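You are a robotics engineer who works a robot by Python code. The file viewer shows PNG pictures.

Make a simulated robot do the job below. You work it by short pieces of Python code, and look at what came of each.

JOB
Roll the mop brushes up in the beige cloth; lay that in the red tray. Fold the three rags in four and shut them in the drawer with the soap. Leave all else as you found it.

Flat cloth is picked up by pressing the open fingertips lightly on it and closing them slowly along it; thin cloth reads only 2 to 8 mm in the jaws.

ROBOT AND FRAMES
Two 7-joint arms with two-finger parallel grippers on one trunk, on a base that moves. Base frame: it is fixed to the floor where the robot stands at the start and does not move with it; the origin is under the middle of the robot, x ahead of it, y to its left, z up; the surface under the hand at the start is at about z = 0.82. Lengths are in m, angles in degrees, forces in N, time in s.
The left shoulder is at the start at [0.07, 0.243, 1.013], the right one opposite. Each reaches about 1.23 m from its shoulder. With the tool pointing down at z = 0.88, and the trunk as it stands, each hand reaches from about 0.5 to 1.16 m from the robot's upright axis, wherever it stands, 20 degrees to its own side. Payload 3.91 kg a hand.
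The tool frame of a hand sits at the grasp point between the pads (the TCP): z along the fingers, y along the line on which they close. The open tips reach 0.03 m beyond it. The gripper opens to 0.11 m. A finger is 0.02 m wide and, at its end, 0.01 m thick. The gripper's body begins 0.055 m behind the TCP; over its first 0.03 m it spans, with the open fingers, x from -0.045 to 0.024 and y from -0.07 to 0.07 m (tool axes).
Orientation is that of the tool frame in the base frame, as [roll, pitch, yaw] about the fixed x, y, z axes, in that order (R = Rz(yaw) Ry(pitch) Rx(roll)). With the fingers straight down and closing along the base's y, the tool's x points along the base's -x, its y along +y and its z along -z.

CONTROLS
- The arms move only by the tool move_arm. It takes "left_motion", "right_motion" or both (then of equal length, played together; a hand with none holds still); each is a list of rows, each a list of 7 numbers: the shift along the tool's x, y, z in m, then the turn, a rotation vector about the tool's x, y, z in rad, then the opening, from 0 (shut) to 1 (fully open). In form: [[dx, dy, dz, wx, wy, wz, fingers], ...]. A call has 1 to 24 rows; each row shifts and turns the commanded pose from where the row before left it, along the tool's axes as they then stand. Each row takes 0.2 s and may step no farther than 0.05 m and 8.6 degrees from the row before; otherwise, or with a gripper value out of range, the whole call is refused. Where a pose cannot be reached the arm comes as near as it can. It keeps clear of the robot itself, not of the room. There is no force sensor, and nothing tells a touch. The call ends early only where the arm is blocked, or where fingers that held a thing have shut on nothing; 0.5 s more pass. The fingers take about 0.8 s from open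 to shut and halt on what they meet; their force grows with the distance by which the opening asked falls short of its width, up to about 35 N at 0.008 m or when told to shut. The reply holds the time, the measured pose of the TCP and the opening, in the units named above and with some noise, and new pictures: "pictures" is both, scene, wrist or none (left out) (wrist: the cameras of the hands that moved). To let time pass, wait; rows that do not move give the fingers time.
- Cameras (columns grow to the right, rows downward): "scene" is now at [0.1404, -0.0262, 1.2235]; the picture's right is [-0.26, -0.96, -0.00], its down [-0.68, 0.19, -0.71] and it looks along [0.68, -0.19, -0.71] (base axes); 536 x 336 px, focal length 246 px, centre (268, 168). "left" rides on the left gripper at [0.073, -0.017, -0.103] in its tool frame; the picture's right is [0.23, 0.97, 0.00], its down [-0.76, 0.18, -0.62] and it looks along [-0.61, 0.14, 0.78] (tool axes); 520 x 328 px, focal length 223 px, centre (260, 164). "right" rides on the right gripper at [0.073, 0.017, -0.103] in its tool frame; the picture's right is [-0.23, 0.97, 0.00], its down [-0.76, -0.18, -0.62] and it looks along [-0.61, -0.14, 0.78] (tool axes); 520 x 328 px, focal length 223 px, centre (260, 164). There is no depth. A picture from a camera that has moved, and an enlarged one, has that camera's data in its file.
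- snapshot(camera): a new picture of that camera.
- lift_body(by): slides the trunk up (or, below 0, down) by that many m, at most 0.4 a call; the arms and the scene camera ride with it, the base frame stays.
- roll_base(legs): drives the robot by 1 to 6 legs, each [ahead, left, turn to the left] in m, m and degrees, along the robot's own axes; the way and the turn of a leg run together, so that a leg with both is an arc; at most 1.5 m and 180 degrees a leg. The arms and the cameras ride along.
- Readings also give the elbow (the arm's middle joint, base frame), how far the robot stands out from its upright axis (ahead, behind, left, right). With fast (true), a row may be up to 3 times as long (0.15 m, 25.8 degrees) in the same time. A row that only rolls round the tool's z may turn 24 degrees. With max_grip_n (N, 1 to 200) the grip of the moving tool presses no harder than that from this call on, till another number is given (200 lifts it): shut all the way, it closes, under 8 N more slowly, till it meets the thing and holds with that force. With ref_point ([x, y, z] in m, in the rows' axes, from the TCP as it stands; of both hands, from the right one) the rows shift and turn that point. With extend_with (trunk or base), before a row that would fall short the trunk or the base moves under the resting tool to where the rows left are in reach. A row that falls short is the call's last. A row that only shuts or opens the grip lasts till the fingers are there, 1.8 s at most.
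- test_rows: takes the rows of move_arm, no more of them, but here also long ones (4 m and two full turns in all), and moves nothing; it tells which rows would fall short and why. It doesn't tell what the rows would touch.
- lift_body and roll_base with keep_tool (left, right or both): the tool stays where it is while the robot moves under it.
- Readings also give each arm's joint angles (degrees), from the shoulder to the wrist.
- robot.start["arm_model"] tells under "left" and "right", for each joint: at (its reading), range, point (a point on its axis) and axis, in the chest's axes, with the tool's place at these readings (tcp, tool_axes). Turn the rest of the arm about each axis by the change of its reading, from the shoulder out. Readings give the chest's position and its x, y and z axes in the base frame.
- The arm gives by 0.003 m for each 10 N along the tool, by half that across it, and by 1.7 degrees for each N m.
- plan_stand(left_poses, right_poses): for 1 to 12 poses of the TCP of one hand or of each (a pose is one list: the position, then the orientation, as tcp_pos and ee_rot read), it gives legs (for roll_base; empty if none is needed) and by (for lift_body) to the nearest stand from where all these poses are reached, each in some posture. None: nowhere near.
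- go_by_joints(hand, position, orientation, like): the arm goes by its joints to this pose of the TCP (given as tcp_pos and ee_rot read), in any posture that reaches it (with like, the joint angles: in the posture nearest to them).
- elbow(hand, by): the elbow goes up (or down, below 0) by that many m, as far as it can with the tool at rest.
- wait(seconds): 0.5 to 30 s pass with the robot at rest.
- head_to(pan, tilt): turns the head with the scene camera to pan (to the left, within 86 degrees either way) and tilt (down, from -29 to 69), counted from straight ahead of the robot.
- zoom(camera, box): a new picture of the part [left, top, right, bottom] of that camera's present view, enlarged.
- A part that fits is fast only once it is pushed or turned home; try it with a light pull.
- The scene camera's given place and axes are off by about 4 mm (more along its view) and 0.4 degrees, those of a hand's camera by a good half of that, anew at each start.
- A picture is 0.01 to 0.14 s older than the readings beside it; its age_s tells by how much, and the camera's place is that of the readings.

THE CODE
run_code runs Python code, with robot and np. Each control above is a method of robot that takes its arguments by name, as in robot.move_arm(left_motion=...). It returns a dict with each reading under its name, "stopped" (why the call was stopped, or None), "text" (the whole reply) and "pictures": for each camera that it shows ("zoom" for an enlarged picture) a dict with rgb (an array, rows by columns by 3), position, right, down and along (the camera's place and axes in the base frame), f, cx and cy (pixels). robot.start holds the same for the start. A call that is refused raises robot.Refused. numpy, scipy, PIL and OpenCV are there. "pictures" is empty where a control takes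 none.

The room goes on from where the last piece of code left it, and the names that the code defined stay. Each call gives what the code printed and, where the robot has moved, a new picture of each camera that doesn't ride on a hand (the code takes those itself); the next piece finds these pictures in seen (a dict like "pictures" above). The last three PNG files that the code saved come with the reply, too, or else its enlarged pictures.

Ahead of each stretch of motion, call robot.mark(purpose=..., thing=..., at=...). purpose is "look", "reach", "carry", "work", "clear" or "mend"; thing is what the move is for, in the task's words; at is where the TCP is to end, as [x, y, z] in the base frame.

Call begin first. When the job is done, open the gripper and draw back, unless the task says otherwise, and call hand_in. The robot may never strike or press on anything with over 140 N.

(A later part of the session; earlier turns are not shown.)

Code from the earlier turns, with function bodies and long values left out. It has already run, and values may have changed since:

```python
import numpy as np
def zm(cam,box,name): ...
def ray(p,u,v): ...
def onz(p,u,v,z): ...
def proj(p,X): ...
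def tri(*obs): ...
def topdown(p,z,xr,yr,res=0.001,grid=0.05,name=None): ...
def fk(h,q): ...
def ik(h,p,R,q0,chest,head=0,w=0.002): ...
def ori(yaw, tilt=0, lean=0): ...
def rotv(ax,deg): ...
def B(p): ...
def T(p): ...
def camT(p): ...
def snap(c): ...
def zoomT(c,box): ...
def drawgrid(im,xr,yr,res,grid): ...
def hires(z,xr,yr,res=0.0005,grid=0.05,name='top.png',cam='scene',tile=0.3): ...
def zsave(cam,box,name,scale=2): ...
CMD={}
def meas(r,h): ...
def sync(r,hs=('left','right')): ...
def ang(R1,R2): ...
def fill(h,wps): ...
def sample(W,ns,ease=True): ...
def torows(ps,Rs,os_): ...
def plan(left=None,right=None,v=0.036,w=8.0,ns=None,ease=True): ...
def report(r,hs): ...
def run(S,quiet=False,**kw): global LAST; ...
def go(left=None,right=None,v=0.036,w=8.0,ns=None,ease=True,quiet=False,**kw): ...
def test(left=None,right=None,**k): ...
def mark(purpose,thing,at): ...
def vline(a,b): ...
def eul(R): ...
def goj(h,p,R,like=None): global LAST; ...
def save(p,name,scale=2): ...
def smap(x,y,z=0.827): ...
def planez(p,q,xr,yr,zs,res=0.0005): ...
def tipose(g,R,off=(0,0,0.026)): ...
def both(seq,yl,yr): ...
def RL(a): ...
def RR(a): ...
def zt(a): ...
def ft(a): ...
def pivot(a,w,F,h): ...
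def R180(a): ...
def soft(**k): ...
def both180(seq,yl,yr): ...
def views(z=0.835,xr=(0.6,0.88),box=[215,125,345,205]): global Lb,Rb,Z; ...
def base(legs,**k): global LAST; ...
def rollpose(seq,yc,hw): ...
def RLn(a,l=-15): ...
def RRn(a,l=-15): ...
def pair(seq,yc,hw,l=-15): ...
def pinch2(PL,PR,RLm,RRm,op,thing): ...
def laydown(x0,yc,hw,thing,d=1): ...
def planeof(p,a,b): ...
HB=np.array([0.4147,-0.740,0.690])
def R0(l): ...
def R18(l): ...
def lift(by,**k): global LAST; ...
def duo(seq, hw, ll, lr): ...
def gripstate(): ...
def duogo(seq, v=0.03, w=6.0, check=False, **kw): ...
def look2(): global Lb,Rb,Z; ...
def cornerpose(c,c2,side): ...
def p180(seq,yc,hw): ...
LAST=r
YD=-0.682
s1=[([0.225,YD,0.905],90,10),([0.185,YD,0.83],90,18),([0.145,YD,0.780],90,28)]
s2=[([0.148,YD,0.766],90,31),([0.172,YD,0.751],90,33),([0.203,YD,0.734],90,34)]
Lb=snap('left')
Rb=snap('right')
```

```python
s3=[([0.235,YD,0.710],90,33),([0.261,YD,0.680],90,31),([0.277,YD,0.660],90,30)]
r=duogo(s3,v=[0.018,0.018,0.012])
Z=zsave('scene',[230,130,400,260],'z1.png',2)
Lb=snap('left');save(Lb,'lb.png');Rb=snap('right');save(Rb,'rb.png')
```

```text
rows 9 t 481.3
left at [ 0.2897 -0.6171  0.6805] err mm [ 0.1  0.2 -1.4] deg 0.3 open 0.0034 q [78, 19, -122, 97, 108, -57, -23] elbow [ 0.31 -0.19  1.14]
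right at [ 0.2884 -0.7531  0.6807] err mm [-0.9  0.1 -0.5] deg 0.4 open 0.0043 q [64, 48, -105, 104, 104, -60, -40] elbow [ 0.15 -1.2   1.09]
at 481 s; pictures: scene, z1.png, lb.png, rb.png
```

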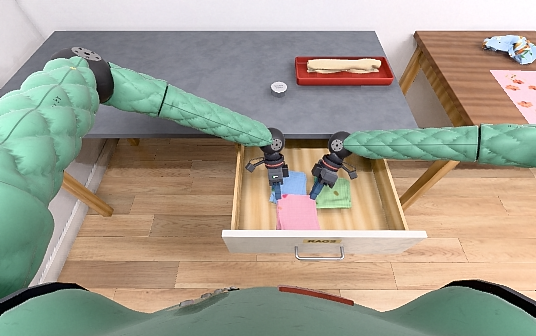

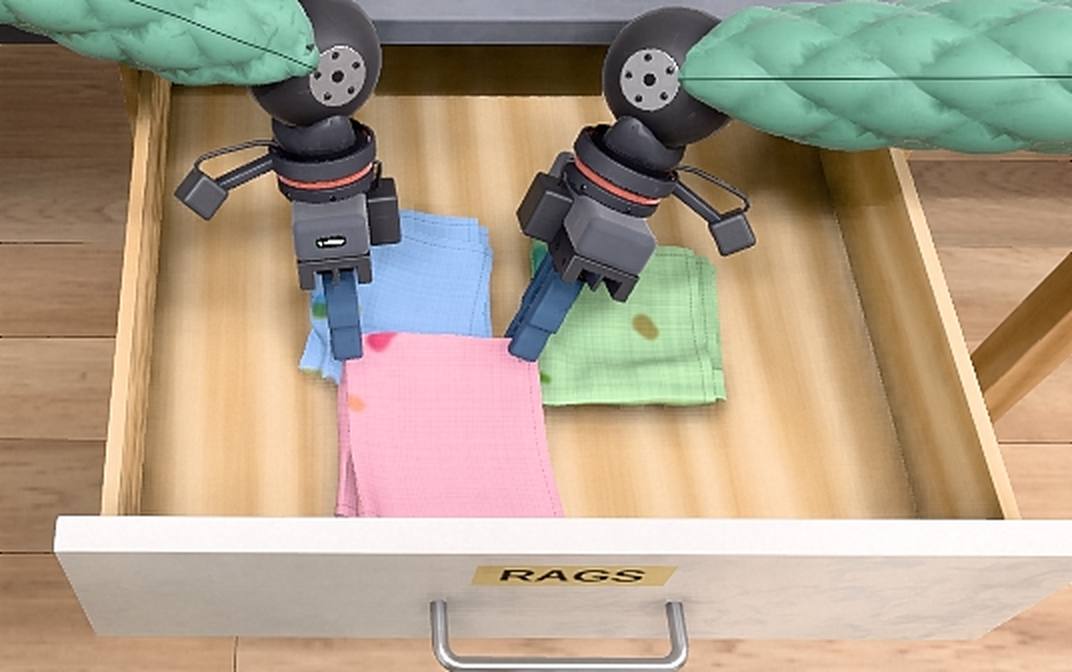

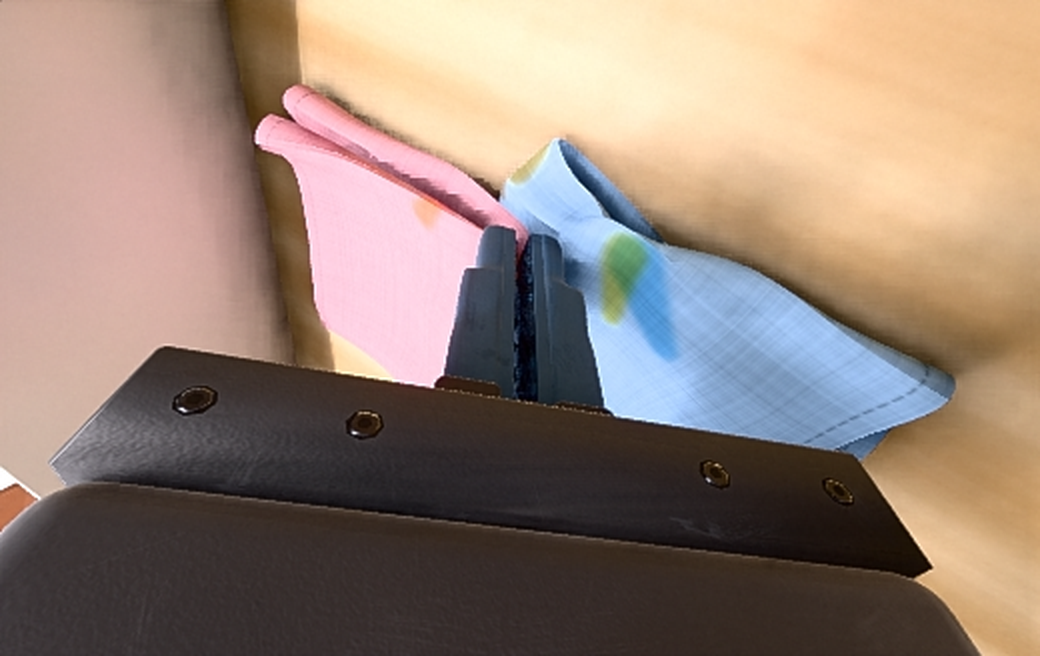

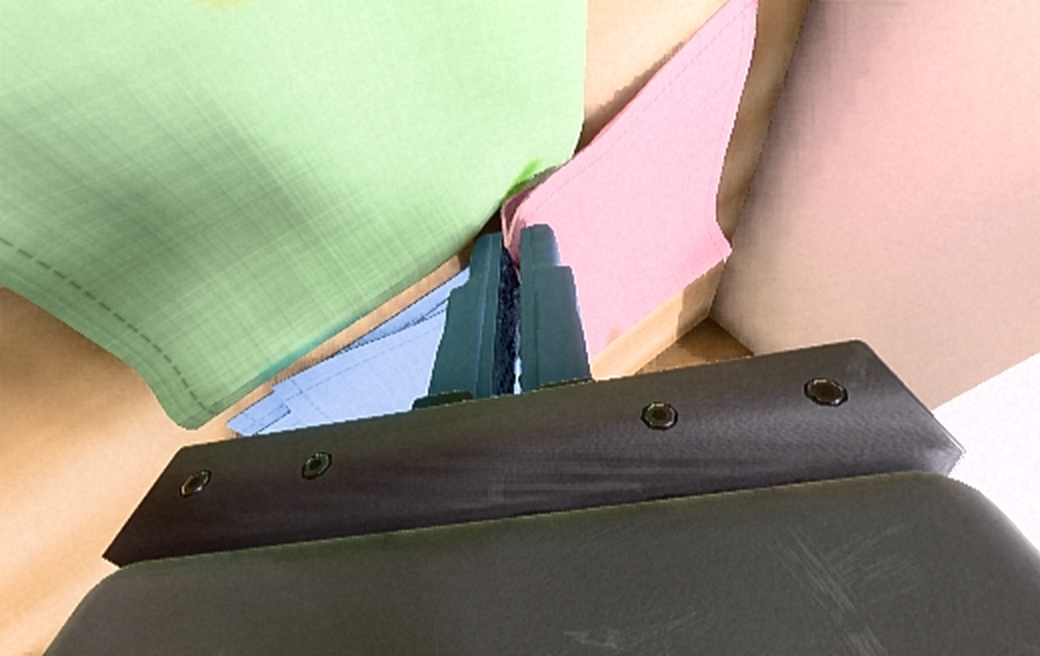

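```python
PL,RLm=CMD['left'][0].copy(),CMD['left'][1].copy();PR,RRm=CMD['right'][0].copy(),CMD['right'][1].copy()
Lw=[(PL+[0.008,0.006,0.024],rotv([0,1,0],-3)@RLm),(PL+[0.0,0.016,0.09],rotv([0,1,0],-14)@RLm)]
Rw=[(PR+[0.008,-0.008,0.024],rotv([0,1,0],-3)@RRm),(PR+[0.0,-0.014,0.09],rotv([0,1,0],-14)@RRm)]
Lw2=[([0.31,-0.54,0.89],ori(90,0,-4),0.04),([0.35,-0.42,0.96],ori(90),0.06),([0.37,-0.30,0.98],ori(90),0.08)]
Rw2=[([0.335,-0.755,0.89],ori(-72,0,-12),0.035),([0.50,-0.685,0.945],ori(-35,0,-4),0.06),([0.652,-0.627,0.915],ori(0),0.085)]
test(left=Lw+Lw2,right=Rw+Rw2)
mark('clear','pink rag',Lw[-1][0])
r=soft(left=[(PL+[0,0,0.003],None,0.018)],right=[(PR+[0,0,0.003],None,0.018)],ns=[2],quiet=True)
r=soft(left=Lw,right=Rw,v=[0.011,0.025])
Z=zsave('scene',[230,130,400,260],'z1.png',2)
Lb=snap('left');save(Lb,'lb.png');Rb=snap('right');save(Rb,'rb.png')
```

```text
18 rows; every row is in reach
rows 6 t 483.8
left at [ 0.2896 -0.601   0.7707] err mm [ 0.   0.4 -1.2] deg 0.3 open 0.0183 q [89, 22, -125, 110, 95, -51, -8] elbow [ 0.32 -0.16  1.23]
right at [ 0.289  -0.7672  0.7713] err mm [-0.2  0.1  0.1] deg 0.1 open 0.0183 q [70, 56, -105, 117, 91, -56, -32] elbow [ 0.12 -1.25  1.14]
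at 484 s; pictures: scene, z1.png, lb.png, rb.png
```

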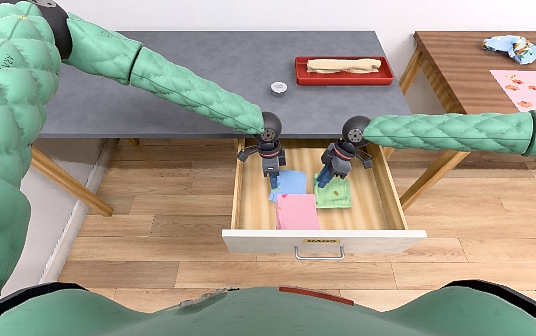

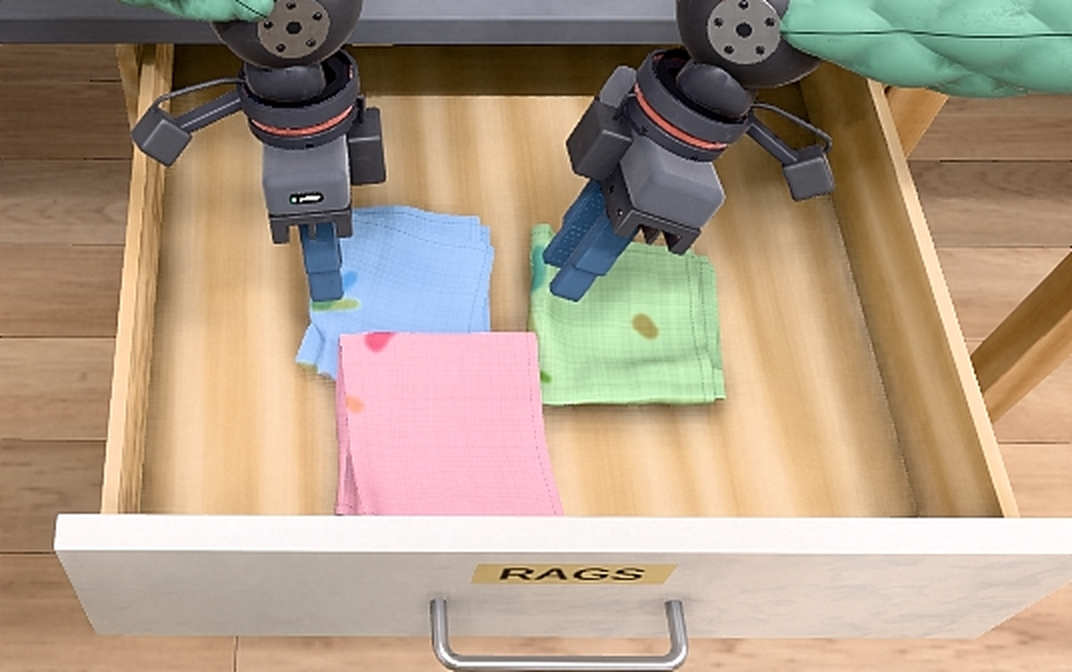

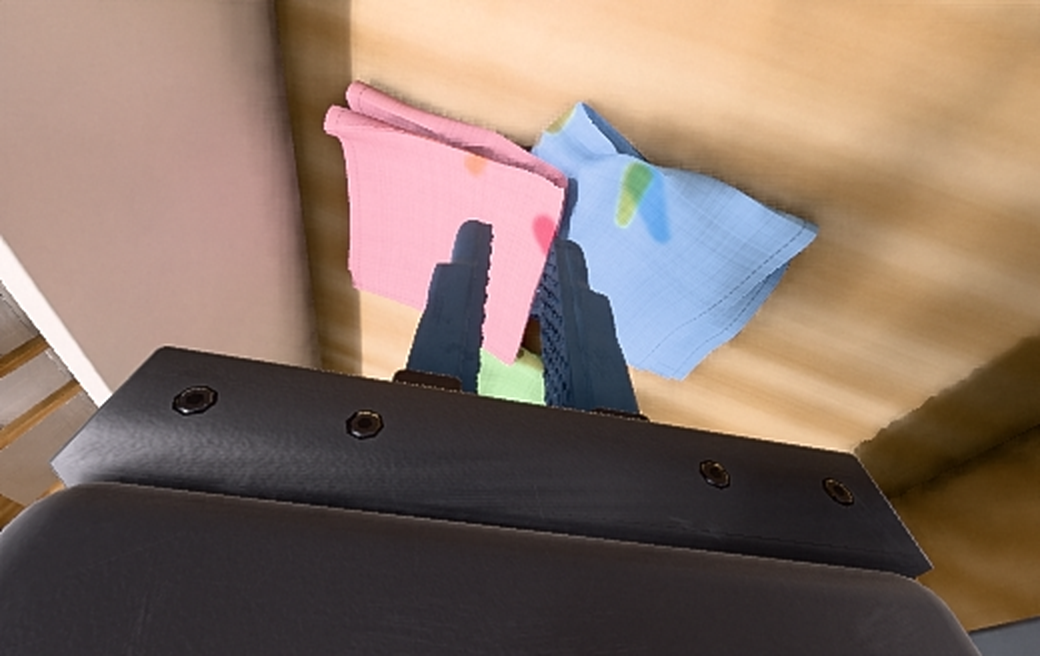

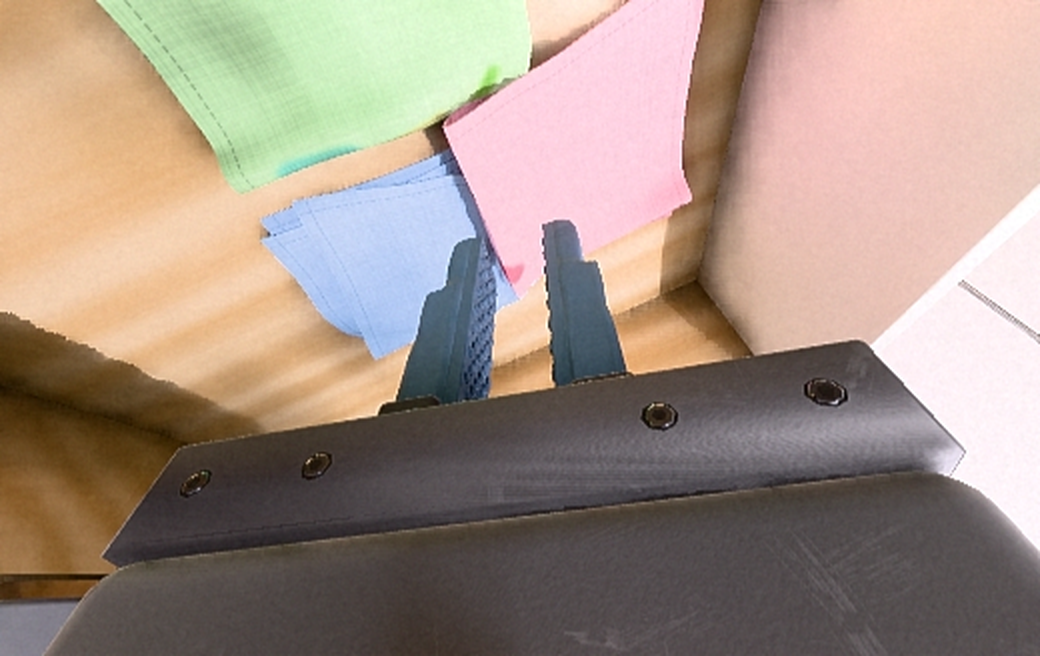

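```python
mark('reach','soap',Rw2[-1][0])
r=soft(left=Lw2,right=Rw2,v=0.04)
Rb=snap('right');save(Rb,'rb.png')
Z=zsave('scene',[250,70,310,110],'z1.png',2)
hires(0.640,(0.08,0.46),(-1.02,-0.46),res=0.0006,grid=0.05,name='top.png')
```

```text
rows 14 t 487.8
left at [ 0.3702 -0.2987  0.9791] err mm [ 0.2  1.3 -0.9] deg 0.1 open 0.0804 q [110, 57, -125, 124, 89, -69, -26] elbow [0.12 0.1  1.35]
right at [ 0.6524 -0.6275  0.9144] err mm [ 0.4 -0.5 -0.6] deg 0.1 open 0.0854 q [86, 23, -101, 76, 89, -77, -126] elbow [ 0.32 -1.    1.23]
at 488 s; pictures: scene, rb.png, z1.png, top.png
```

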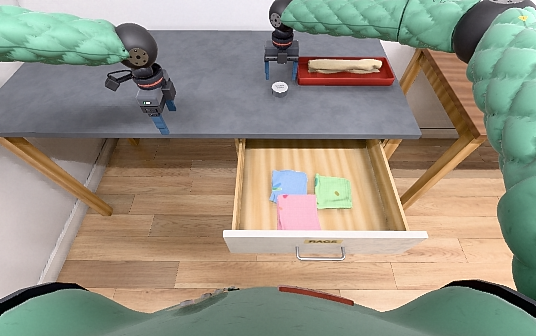

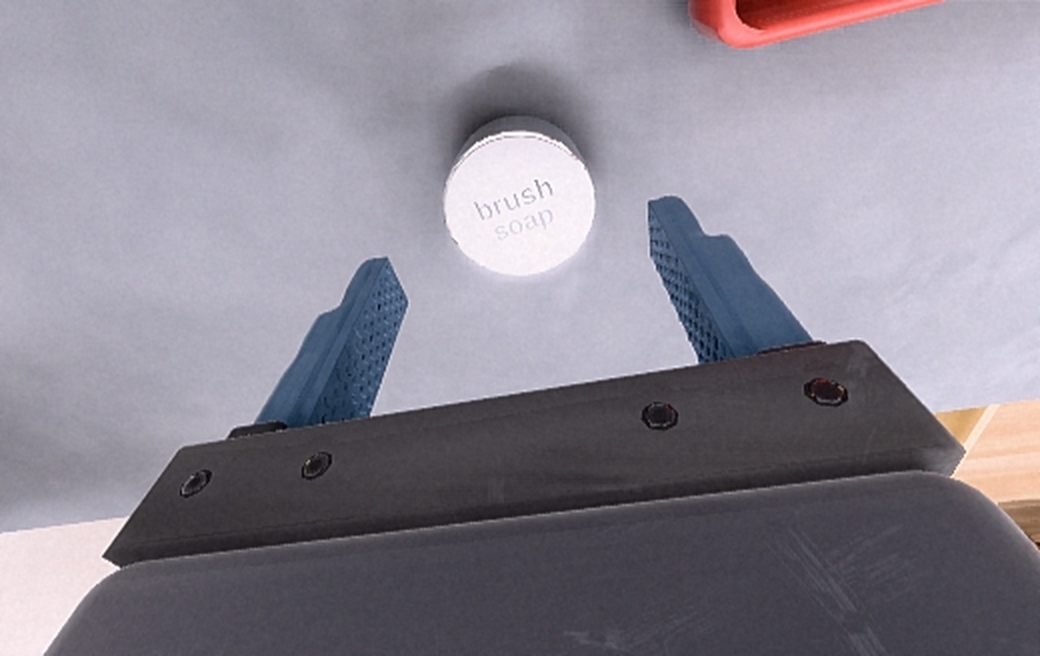

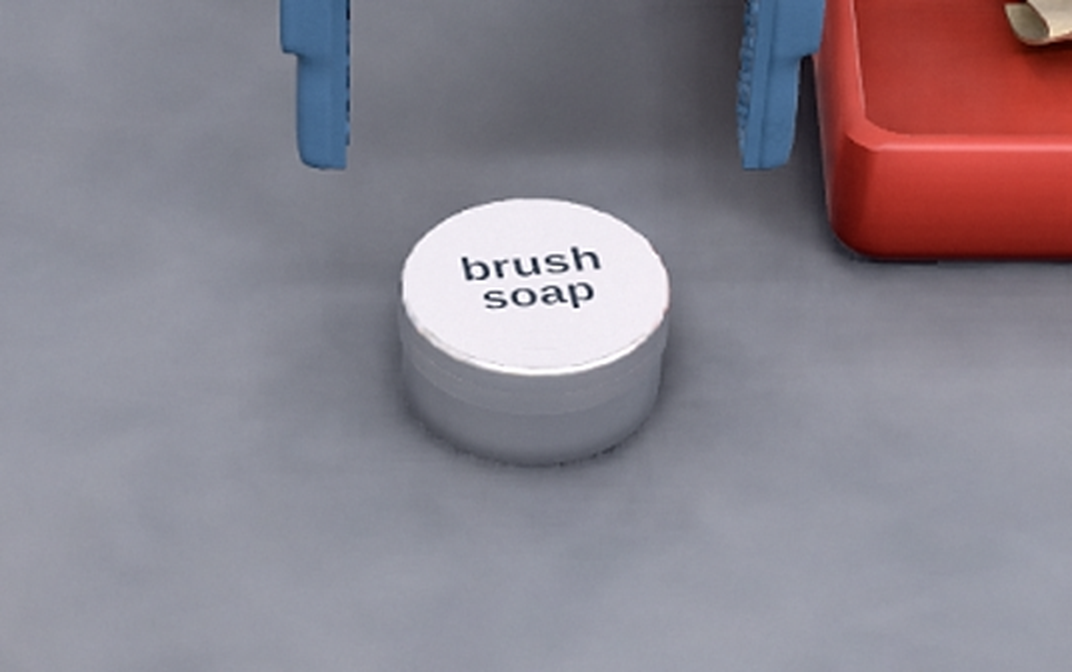

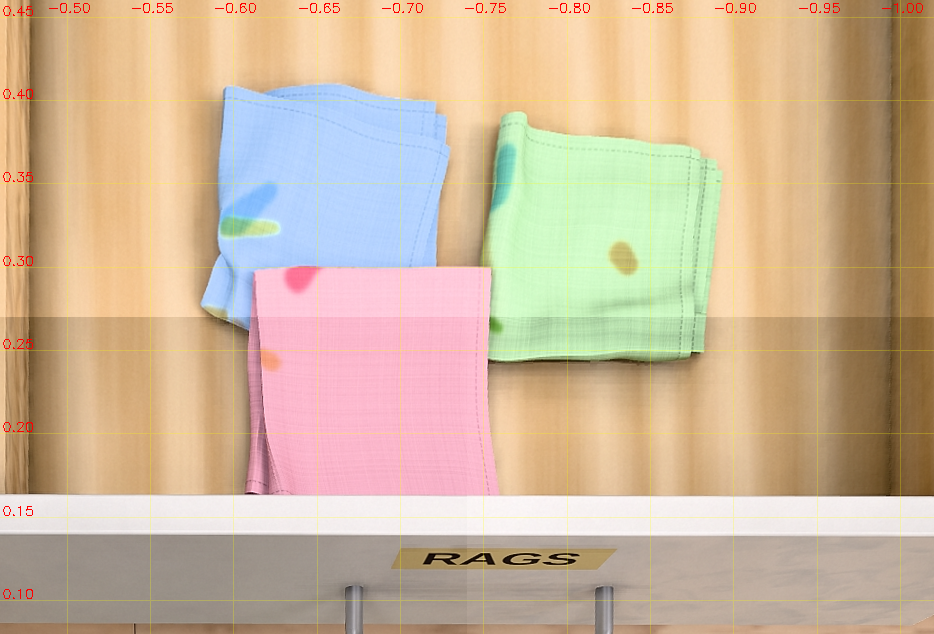

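```python
print(tri((Rb,513/2,198/2),(Z,531/2,263/2)))
for z in (0.846,0.85):
    pts=np.array([onz(Rb,u/2,v/2,z) for u,v in [(444,205),(596,203),(520,131),(522,276),(465,154),(574,152),(468,256),(574,256)]])
    A=np.c_[2*pts[:,:2],np.ones(len(pts))];s=np.linalg.lstsq(A,(pts[:,:2]**2).sum(1),rcond=None)[0];print(z,s[:2],np.sqrt(s[2]+s[0]**2+s[1]**2))
print(onz(Z,535/2,465/2,0.82),onz(Z,535/2,375/2,0.846),onz(Z,535/2,375/2,0.85))
```

```text
(array([ 0.6594, -0.6226,  0.8479]), [0.0034, 0.0034])
0.846 [ 0.6523 -0.6273] 0.030702520917809773
0.85 [ 0.654  -0.6277] 0.029981804464325402
[ 0.6246 -0.6205  0.82  ] [ 0.6239 -0.6193  0.846 ] [ 0.6191 -0.6191  0.85  ]
at 488 s; pictures: none, as the robot has not moved
```

```python
PS=np.array([0.6535,-0.627,0.8540])
mark('reach','soap',PS)
r=go(right=[(PS+[0,0,0.025],ori(0),0.082),(PS,None,0.078)],v=[0.02,0.012])
r=soft(right=[(None,None,0.0)],ns=[1],max_grip_n=15)
Rb=snap('right');save(Rb,'rb.png')
PD=np.array([0.19,-0.88,0.6665])
Wc=[(PS+[-0.006,-0.004,0.05],),([0.46,-0.755,0.925],),([0.255,-0.86,0.85],),(PD+[0.004,0,0.085],),(PD+[0,0,0.012],)]
test(right=Wc)
```

```text
rows 5 t 489.2
right at [ 0.6538 -0.6276  0.8534] err mm [ 0.3 -0.6 -0.6] deg 0.3 open 0.0794 q [83, 22, -102, 73, 88, -74, -128] elbow [ 0.32 -0.99  1.19]
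rows 1 t 490.7
right at [ 0.6535 -0.627   0.8534] err mm [ 0.   0.  -0.6] deg 0.4 open 0.0605 q [83, 22, -102, 73, 88, -74, -127] elbow [ 0.32 -0.99  1.19]
23 rows; every row is in reach
at 491 s; pictures: scene, rb.png
```

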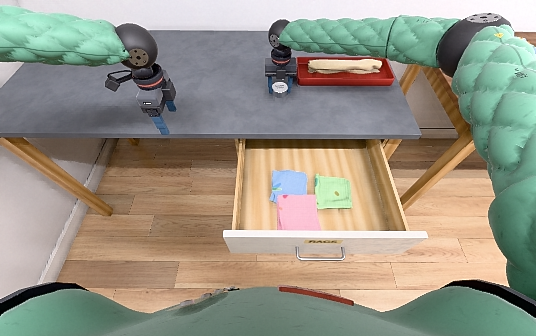

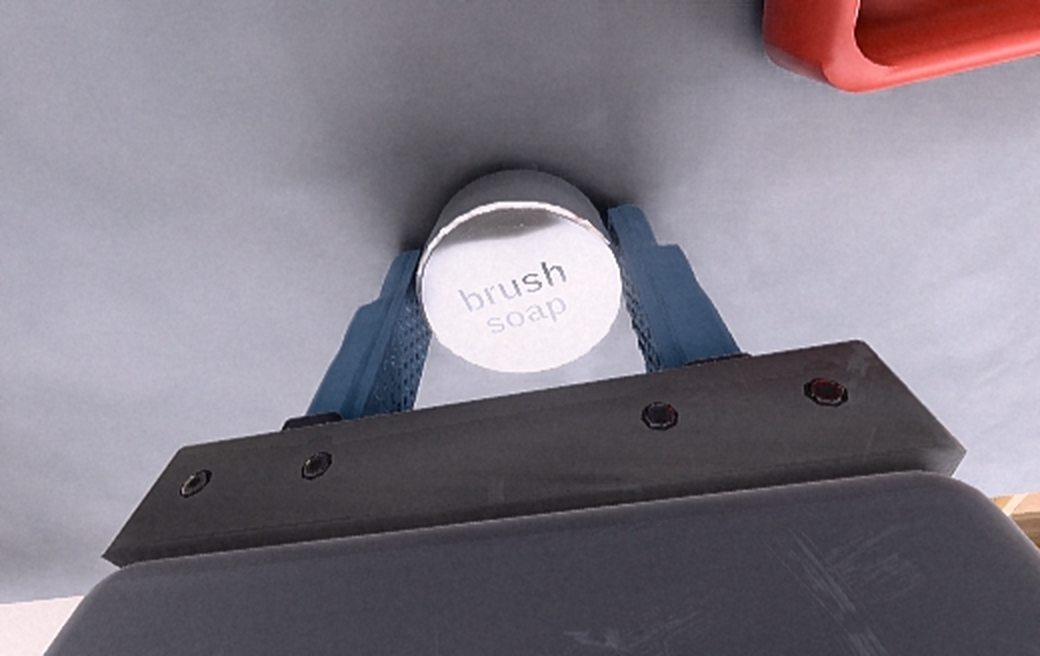

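```python
mark('carry','soap',PD)
r=soft(right=Wc,v=[0.022,0.042,0.042,0.035,0.025])
Rb=snap('right');save(Rb,'rb.png')
Z=zsave('scene',[270,150,420,260],'z1.png',2)
```

```text
rows 22 t 496.1
right at [ 0.1901 -0.8804  0.678 ] err mm [ 0.1 -0.4 -0.5] deg 0.3 open 0.0603 q [68, 62, -119, 125, 49, -60, -102] elbow [ 0.06 -1.28  1.14]
at 496 s; pictures: scene, rb.png, z1.png
```

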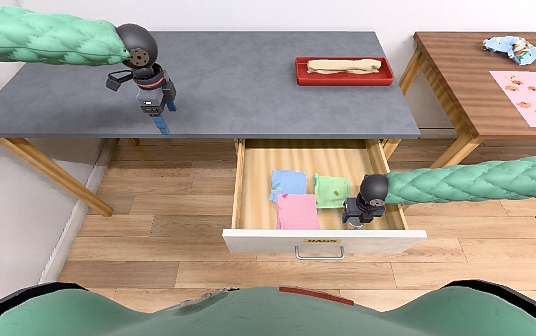

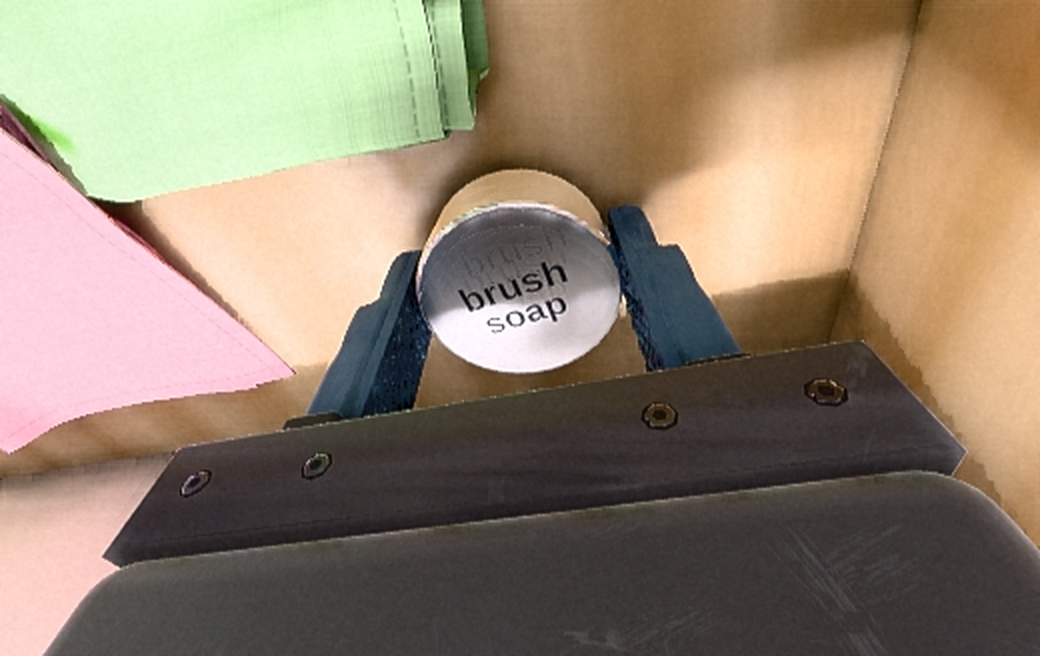

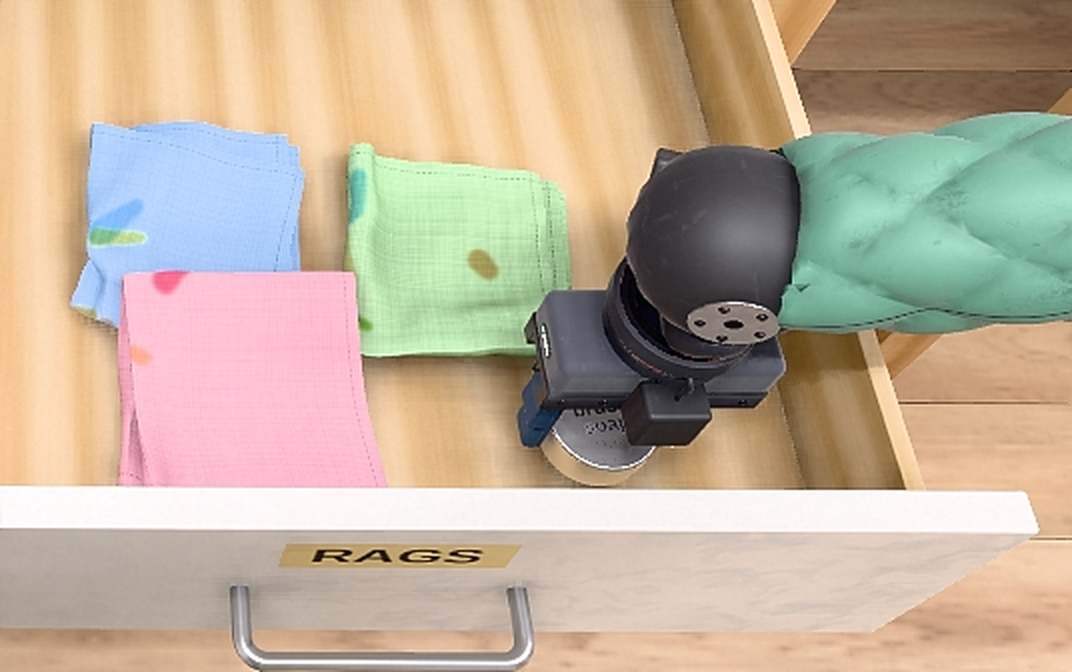

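```python
r=soft(right=[([PD[0],PD[1],0.6650],)],ns=[3])
mark('clear','soap',[0.195,-0.875,0.80])
r=soft(right=[(None,None,0.078)],ns=[3],quiet=True)
r=soft(right=[([PD[0],PD[1],0.71],),([0.19,-0.872,0.775],)],v=[0.02,0.03])
Rb=snap('right');save(Rb,'rb.png')
Z=zsave('scene',[260,200,380,275],'z1.png',2)
print(HB)
```

```text
rows 3 t 497.1
right at [ 0.1898 -0.8801  0.668 ] err mm [-0.2 -0.1  3. ] deg 0.2 open 0.0605 q [68, 61, -120, 124, 48, -59, -102] elbow [ 0.07 -1.28  1.14]
rows 6 t 500.4
right at [ 0.1893 -0.8716  0.775 ] err mm [-0.7  0.4  0. ] deg 0.2 open 0.0784 q [76, 66, -117, 134, 55, -67, -103] elbow [ 0.05 -1.3   1.19]
[ 0.4147 -0.74    0.69  ]
at 500 s; pictures: scene, rb.png, z1.png
```

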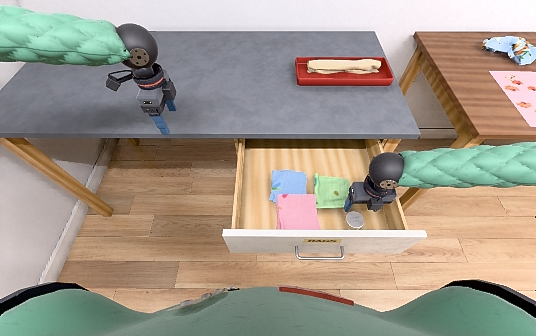

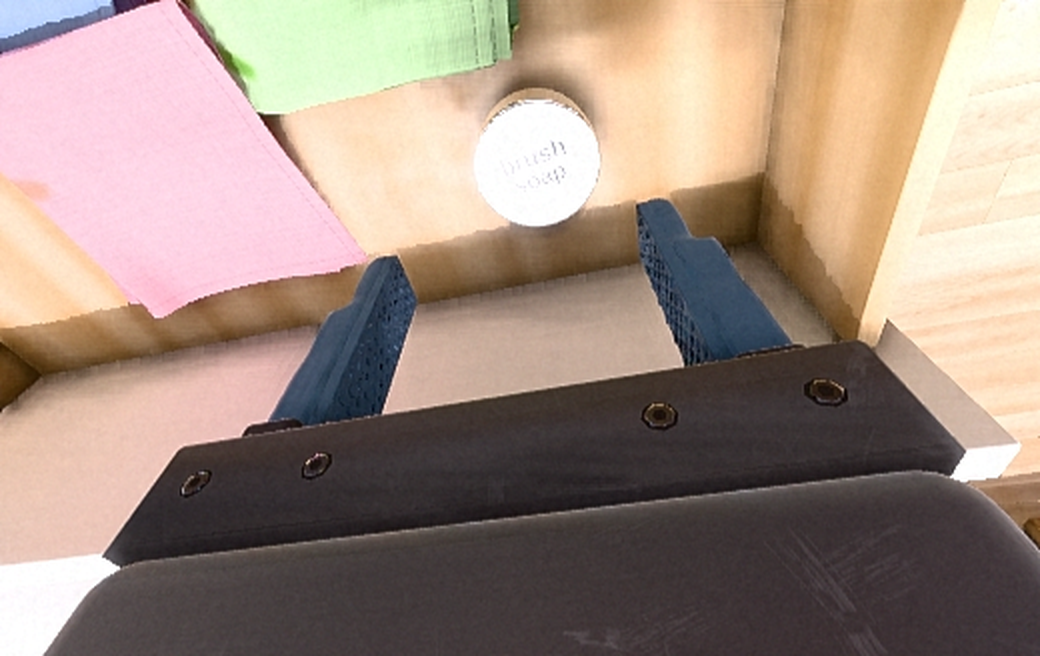

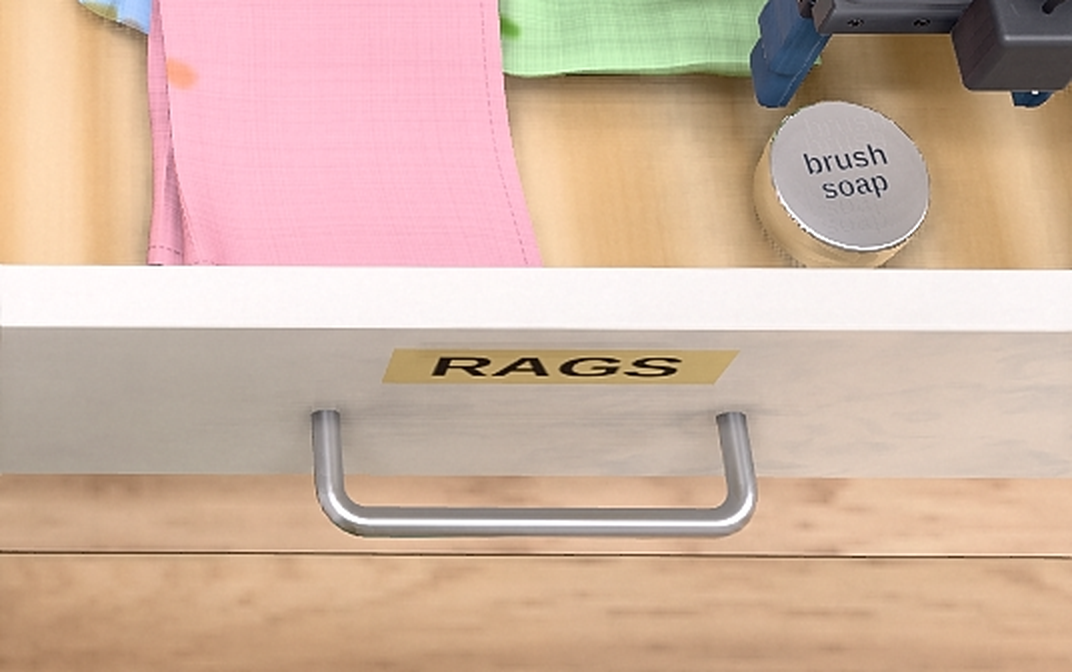

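```python
print(onz(Z,400/2,520/2,0.69),onz(Z,535/2,521/2,0.69),onz(Z,680/2,522/2,0.69))
H0=np.array([0.060,-0.74,0.690]);Ph=H0-zt(-52)*0.016;print(Ph,zt(-52))
Wh=[([0.17,-0.85,0.825],rotv([0,1,0],2)@ori(-20),0.06),([0.07,-0.80,0.825],rotv([0,1,0],-15)@ori(-52),0.045),([0.012,-0.75,0.765],rotv([0,1,0],-42)@ori(-82),0.032),(Ph-zt(-52)*0.035,RR(-52),0.028)]
test(right=Wh+[(Ph,),(Ph+[0.357,0,0],)])
print(T(LAST['chest position']))
```

```text
[ 0.0579 -0.6893  0.69  ] [ 0.0577 -0.735   0.69  ] [ 0.0575 -0.7841  0.69  ]
[ 0.0474 -0.74    0.6999] [ 0.788   0.     -0.6157]
27 rows; right hand would fall short: row 5, 6, 7, 8, 9, 10, 11, 12, 13, 14, 15, 16 (row 5: joint 4 at its end (1 is at the shoulder); short by 0.025 m and 7.0 degrees; another posture of the arm reaches the last pose; with extend_with the robot looks for a place from which the rows are in reach)
[-0.2515 -0.5788  1.2647]
at 500 s; pictures: scene
```

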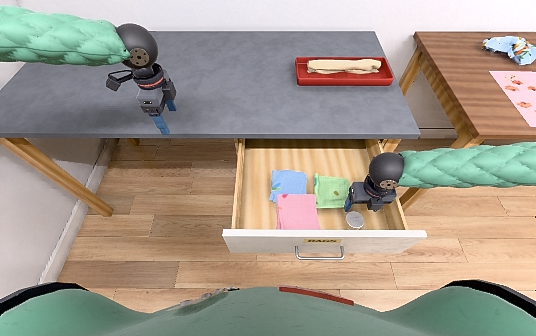

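```python
H0=np.array([0.059,-0.74,0.690]);Ph=H0-zt(-52)*0.016
mark('reach','drawer',Ph)
r=lift(0.11)
Wh=[([0.075,-0.805,0.84],rotv([0,1,0],-14)@ori(-45),0.05),([0.010,-0.75,0.77],rotv([0,1,0],-42)@ori(-82),0.032),(Ph-zt(-52)*0.035,RR(-52),0.028)]
test(right=Wh+[(Ph,),(Ph+[0.357,0,0],)])
print(CMD['right'][0])
```

```text
None [-0.2502 -0.5789  1.3749]
25 rows; every row is in reach
[ 0.19   -0.8722  0.8842]
at 502 s; pictures: scene
```

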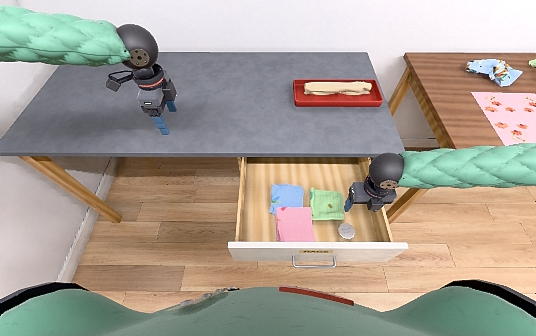

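```python
r=soft(right=Wh,v=[0.035,0.03,0.018])
Rb=snap('right');save(Rb,'rb.png')
Z=zsave('scene',[260,215,380,290],'z1.png',2)
uv=proj(Rb,np.array([H0+[0,d,0] for d in (-0.04,0,0.04)]));print(uv*2)
```

```text
rows 15 t 506.7
right at [ 0.0196 -0.7398  0.722 ] err mm [0.8 0.2 0.6] deg 0.3 open 0.0274 q [24, 48, -110, 126, -43, -88, 20] elbow [-0.05 -1.2   1.02]
[[493.5492 115.242 ]
 [521.9159 228.3018]
 [542.9832 312.2692]]
at 507 s; pictures: scene, rb.png, z1.png
```

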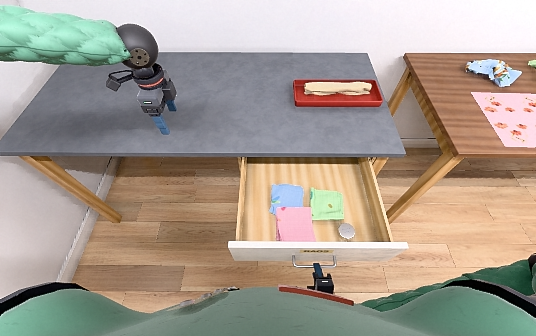

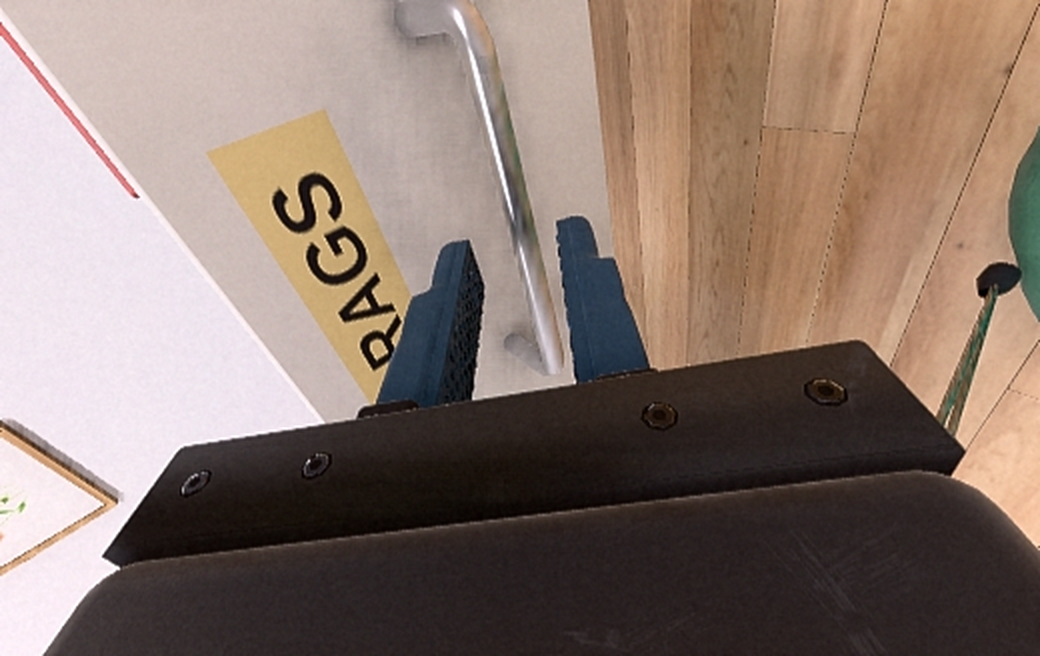

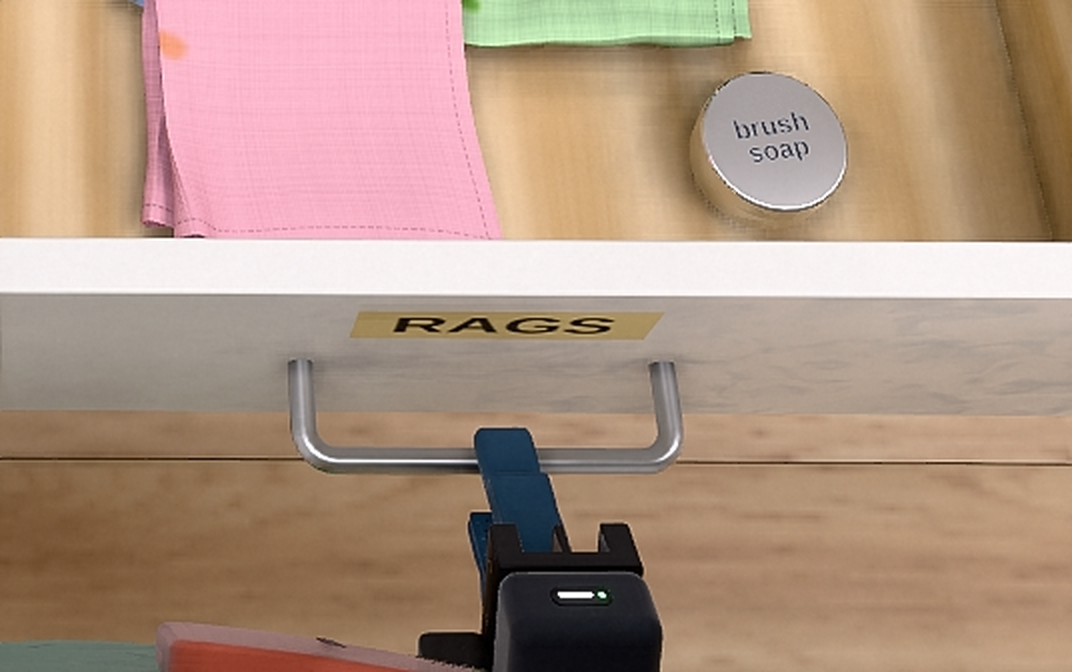

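```python
r=go(right=[(Ph,)],v=0.014)
mark('work','drawer',Ph+[0.356,0,0])
r=soft(right=[(None,None,0.0)],ns=[1],max_grip_n=35)
r=soft(right=[(Ph+[0.03,0,0],),(Ph+[0.31,0,0],),(Ph+[0.345,0,0],)],v=[0.012,0.024,0.012])
Rb=snap('right');save(Rb,'rb.png')
Z=zsave('scene',[220,120,420,220],'z1.png',2)
```

```text
rows 3 t 507.7
right at [ 0.0471 -0.7392  0.6997] err mm [ 0.7  0.8 -0.2] deg 0.3 open 0.0274 q [24, 48, -109, 122, -41, -85, 21] elbow [-0.04 -1.2   1.01]
rows 1 t 508.5
right at [ 0.0462 -0.7398  0.6994] err mm [-0.2  0.2 -0.5] deg 0.5 open 0.0097 q [24, 48, -109, 122, -42, -86, 21] elbow [-0.04 -1.2   1.01]
rows 18 t 512.5
right at [ 0.3858 -0.7428  0.6995] err mm [-5.6 -2.8 -0.4] deg 0.2 open 0.0098 q [44, 43, -98, 104, -16, -63, 14] elbow [ 0.1  -1.16  1.07]
at 512 s; pictures: scene, rb.png, z1.png
```

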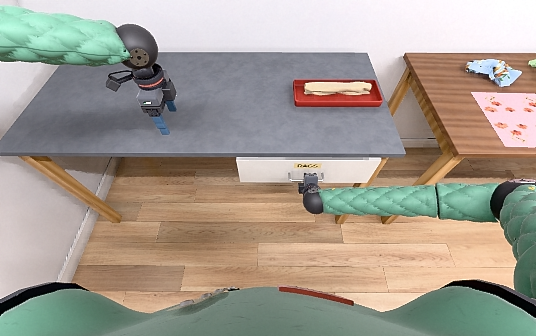

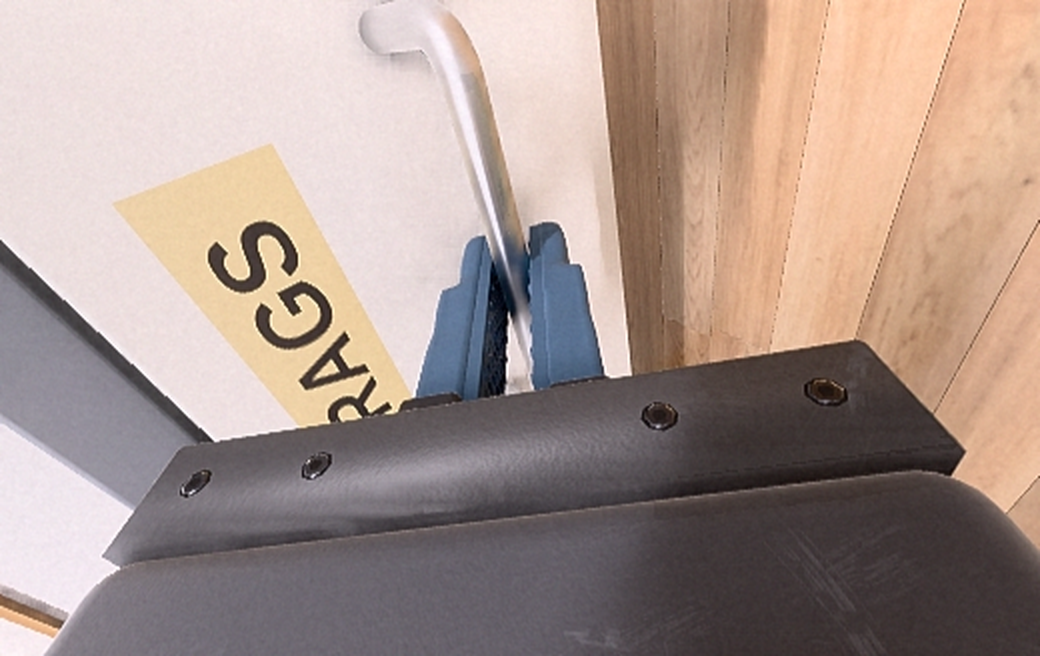

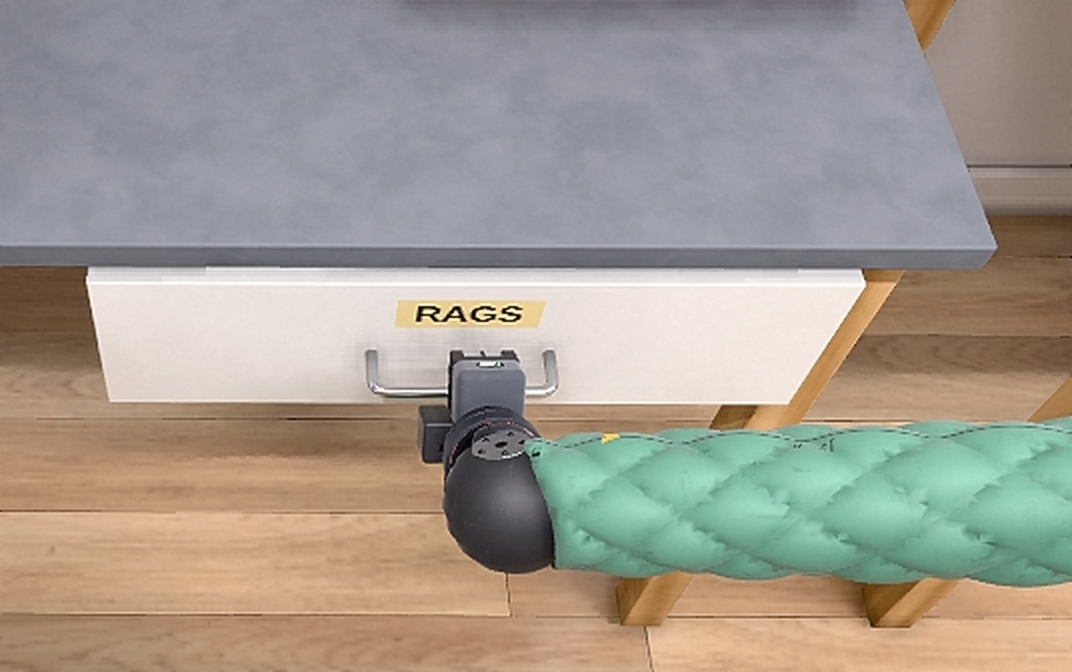

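```python
r=soft(right=[([0.4115,-0.741,Ph[2]],)],ns=[5])
Rb=snap('right');save(Rb,'rb.png')
Z=zsave('scene',[220,120,420,220],'z1.png',2)
```

```text
rows 5 t 513.7
right at [ 0.4023 -0.7429  0.6995] err mm [-9.2 -1.9 -0.4] deg 0.2 open 0.0098 q [44, 42, -98, 102, -15, -62, 13] elbow [ 0.1  -1.15  1.07]
at 514 s; pictures: scene, rb.png, z1.png
```

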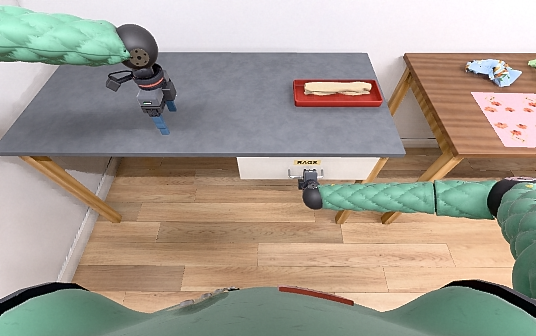

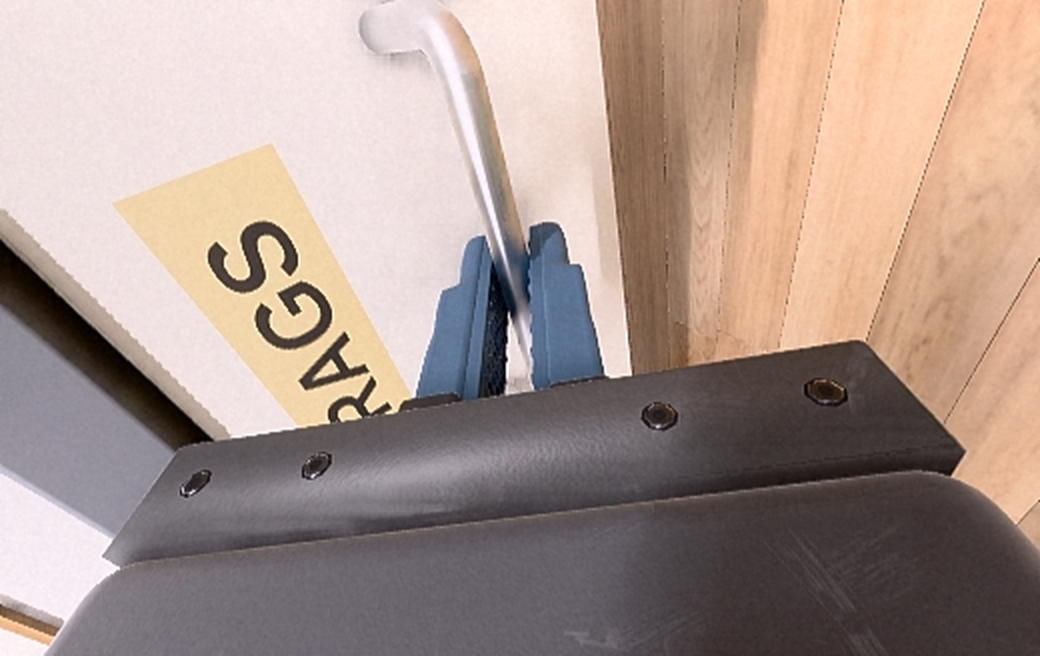

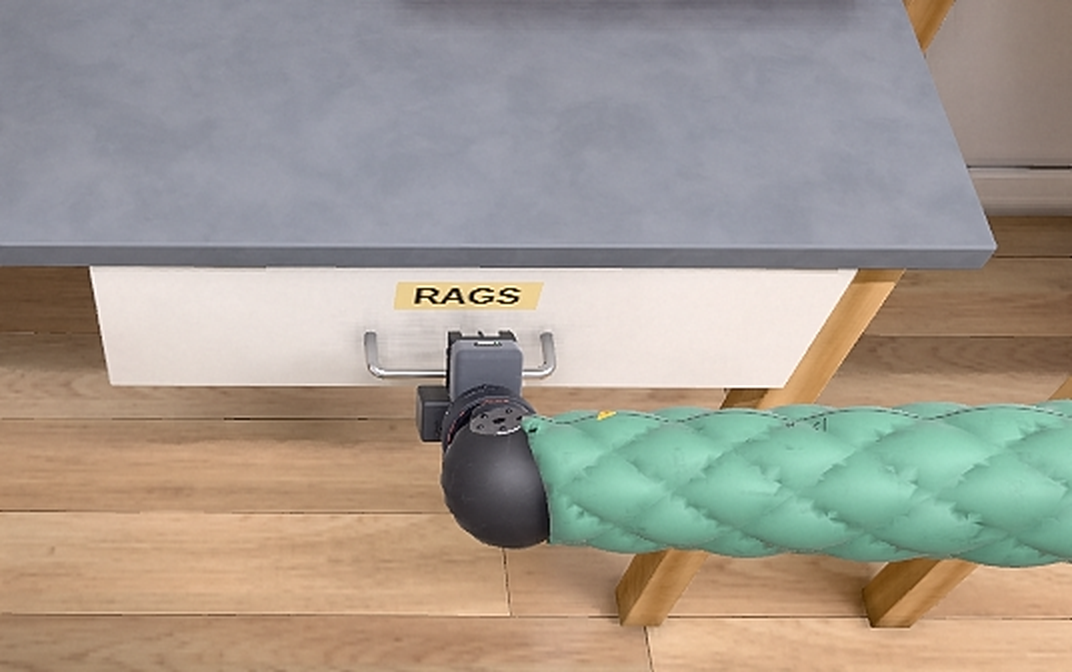

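```python
Pe=np.array([0.4025,-0.742,Ph[2]])
mark('clear','drawer',Pe-zt(-52)*0.15)
r=soft(right=[(Pe+[0.001,0,0],None,0.0),(Pe,None,0.028)],ns=[1,3],quiet=True)
r=soft(right=[(Pe-zt(-52)*0.04,None,0.03),(Pe-zt(-52)*0.15,RR(-42),0.08)],v=[0.015,0.035])
Z=zsave('scene',[220,120,420,220],'z1.png',2)
Z2=zsave('scene',[280,65,400,120],'z2.png',2)
S=snap('scene');save(S,'s.png')
```

```text
rows 7 t 516.8
right at [ 0.2837 -0.741   0.7932] err mm [-0.6  1.   1. ] deg 0.5 open 0.0798 q [46, 50, -100, 123, -4, -74, 7] elbow [ 0.08 -1.21  1.11]
at 517 s; pictures: scene, z1.png, z2.png, s.png
```

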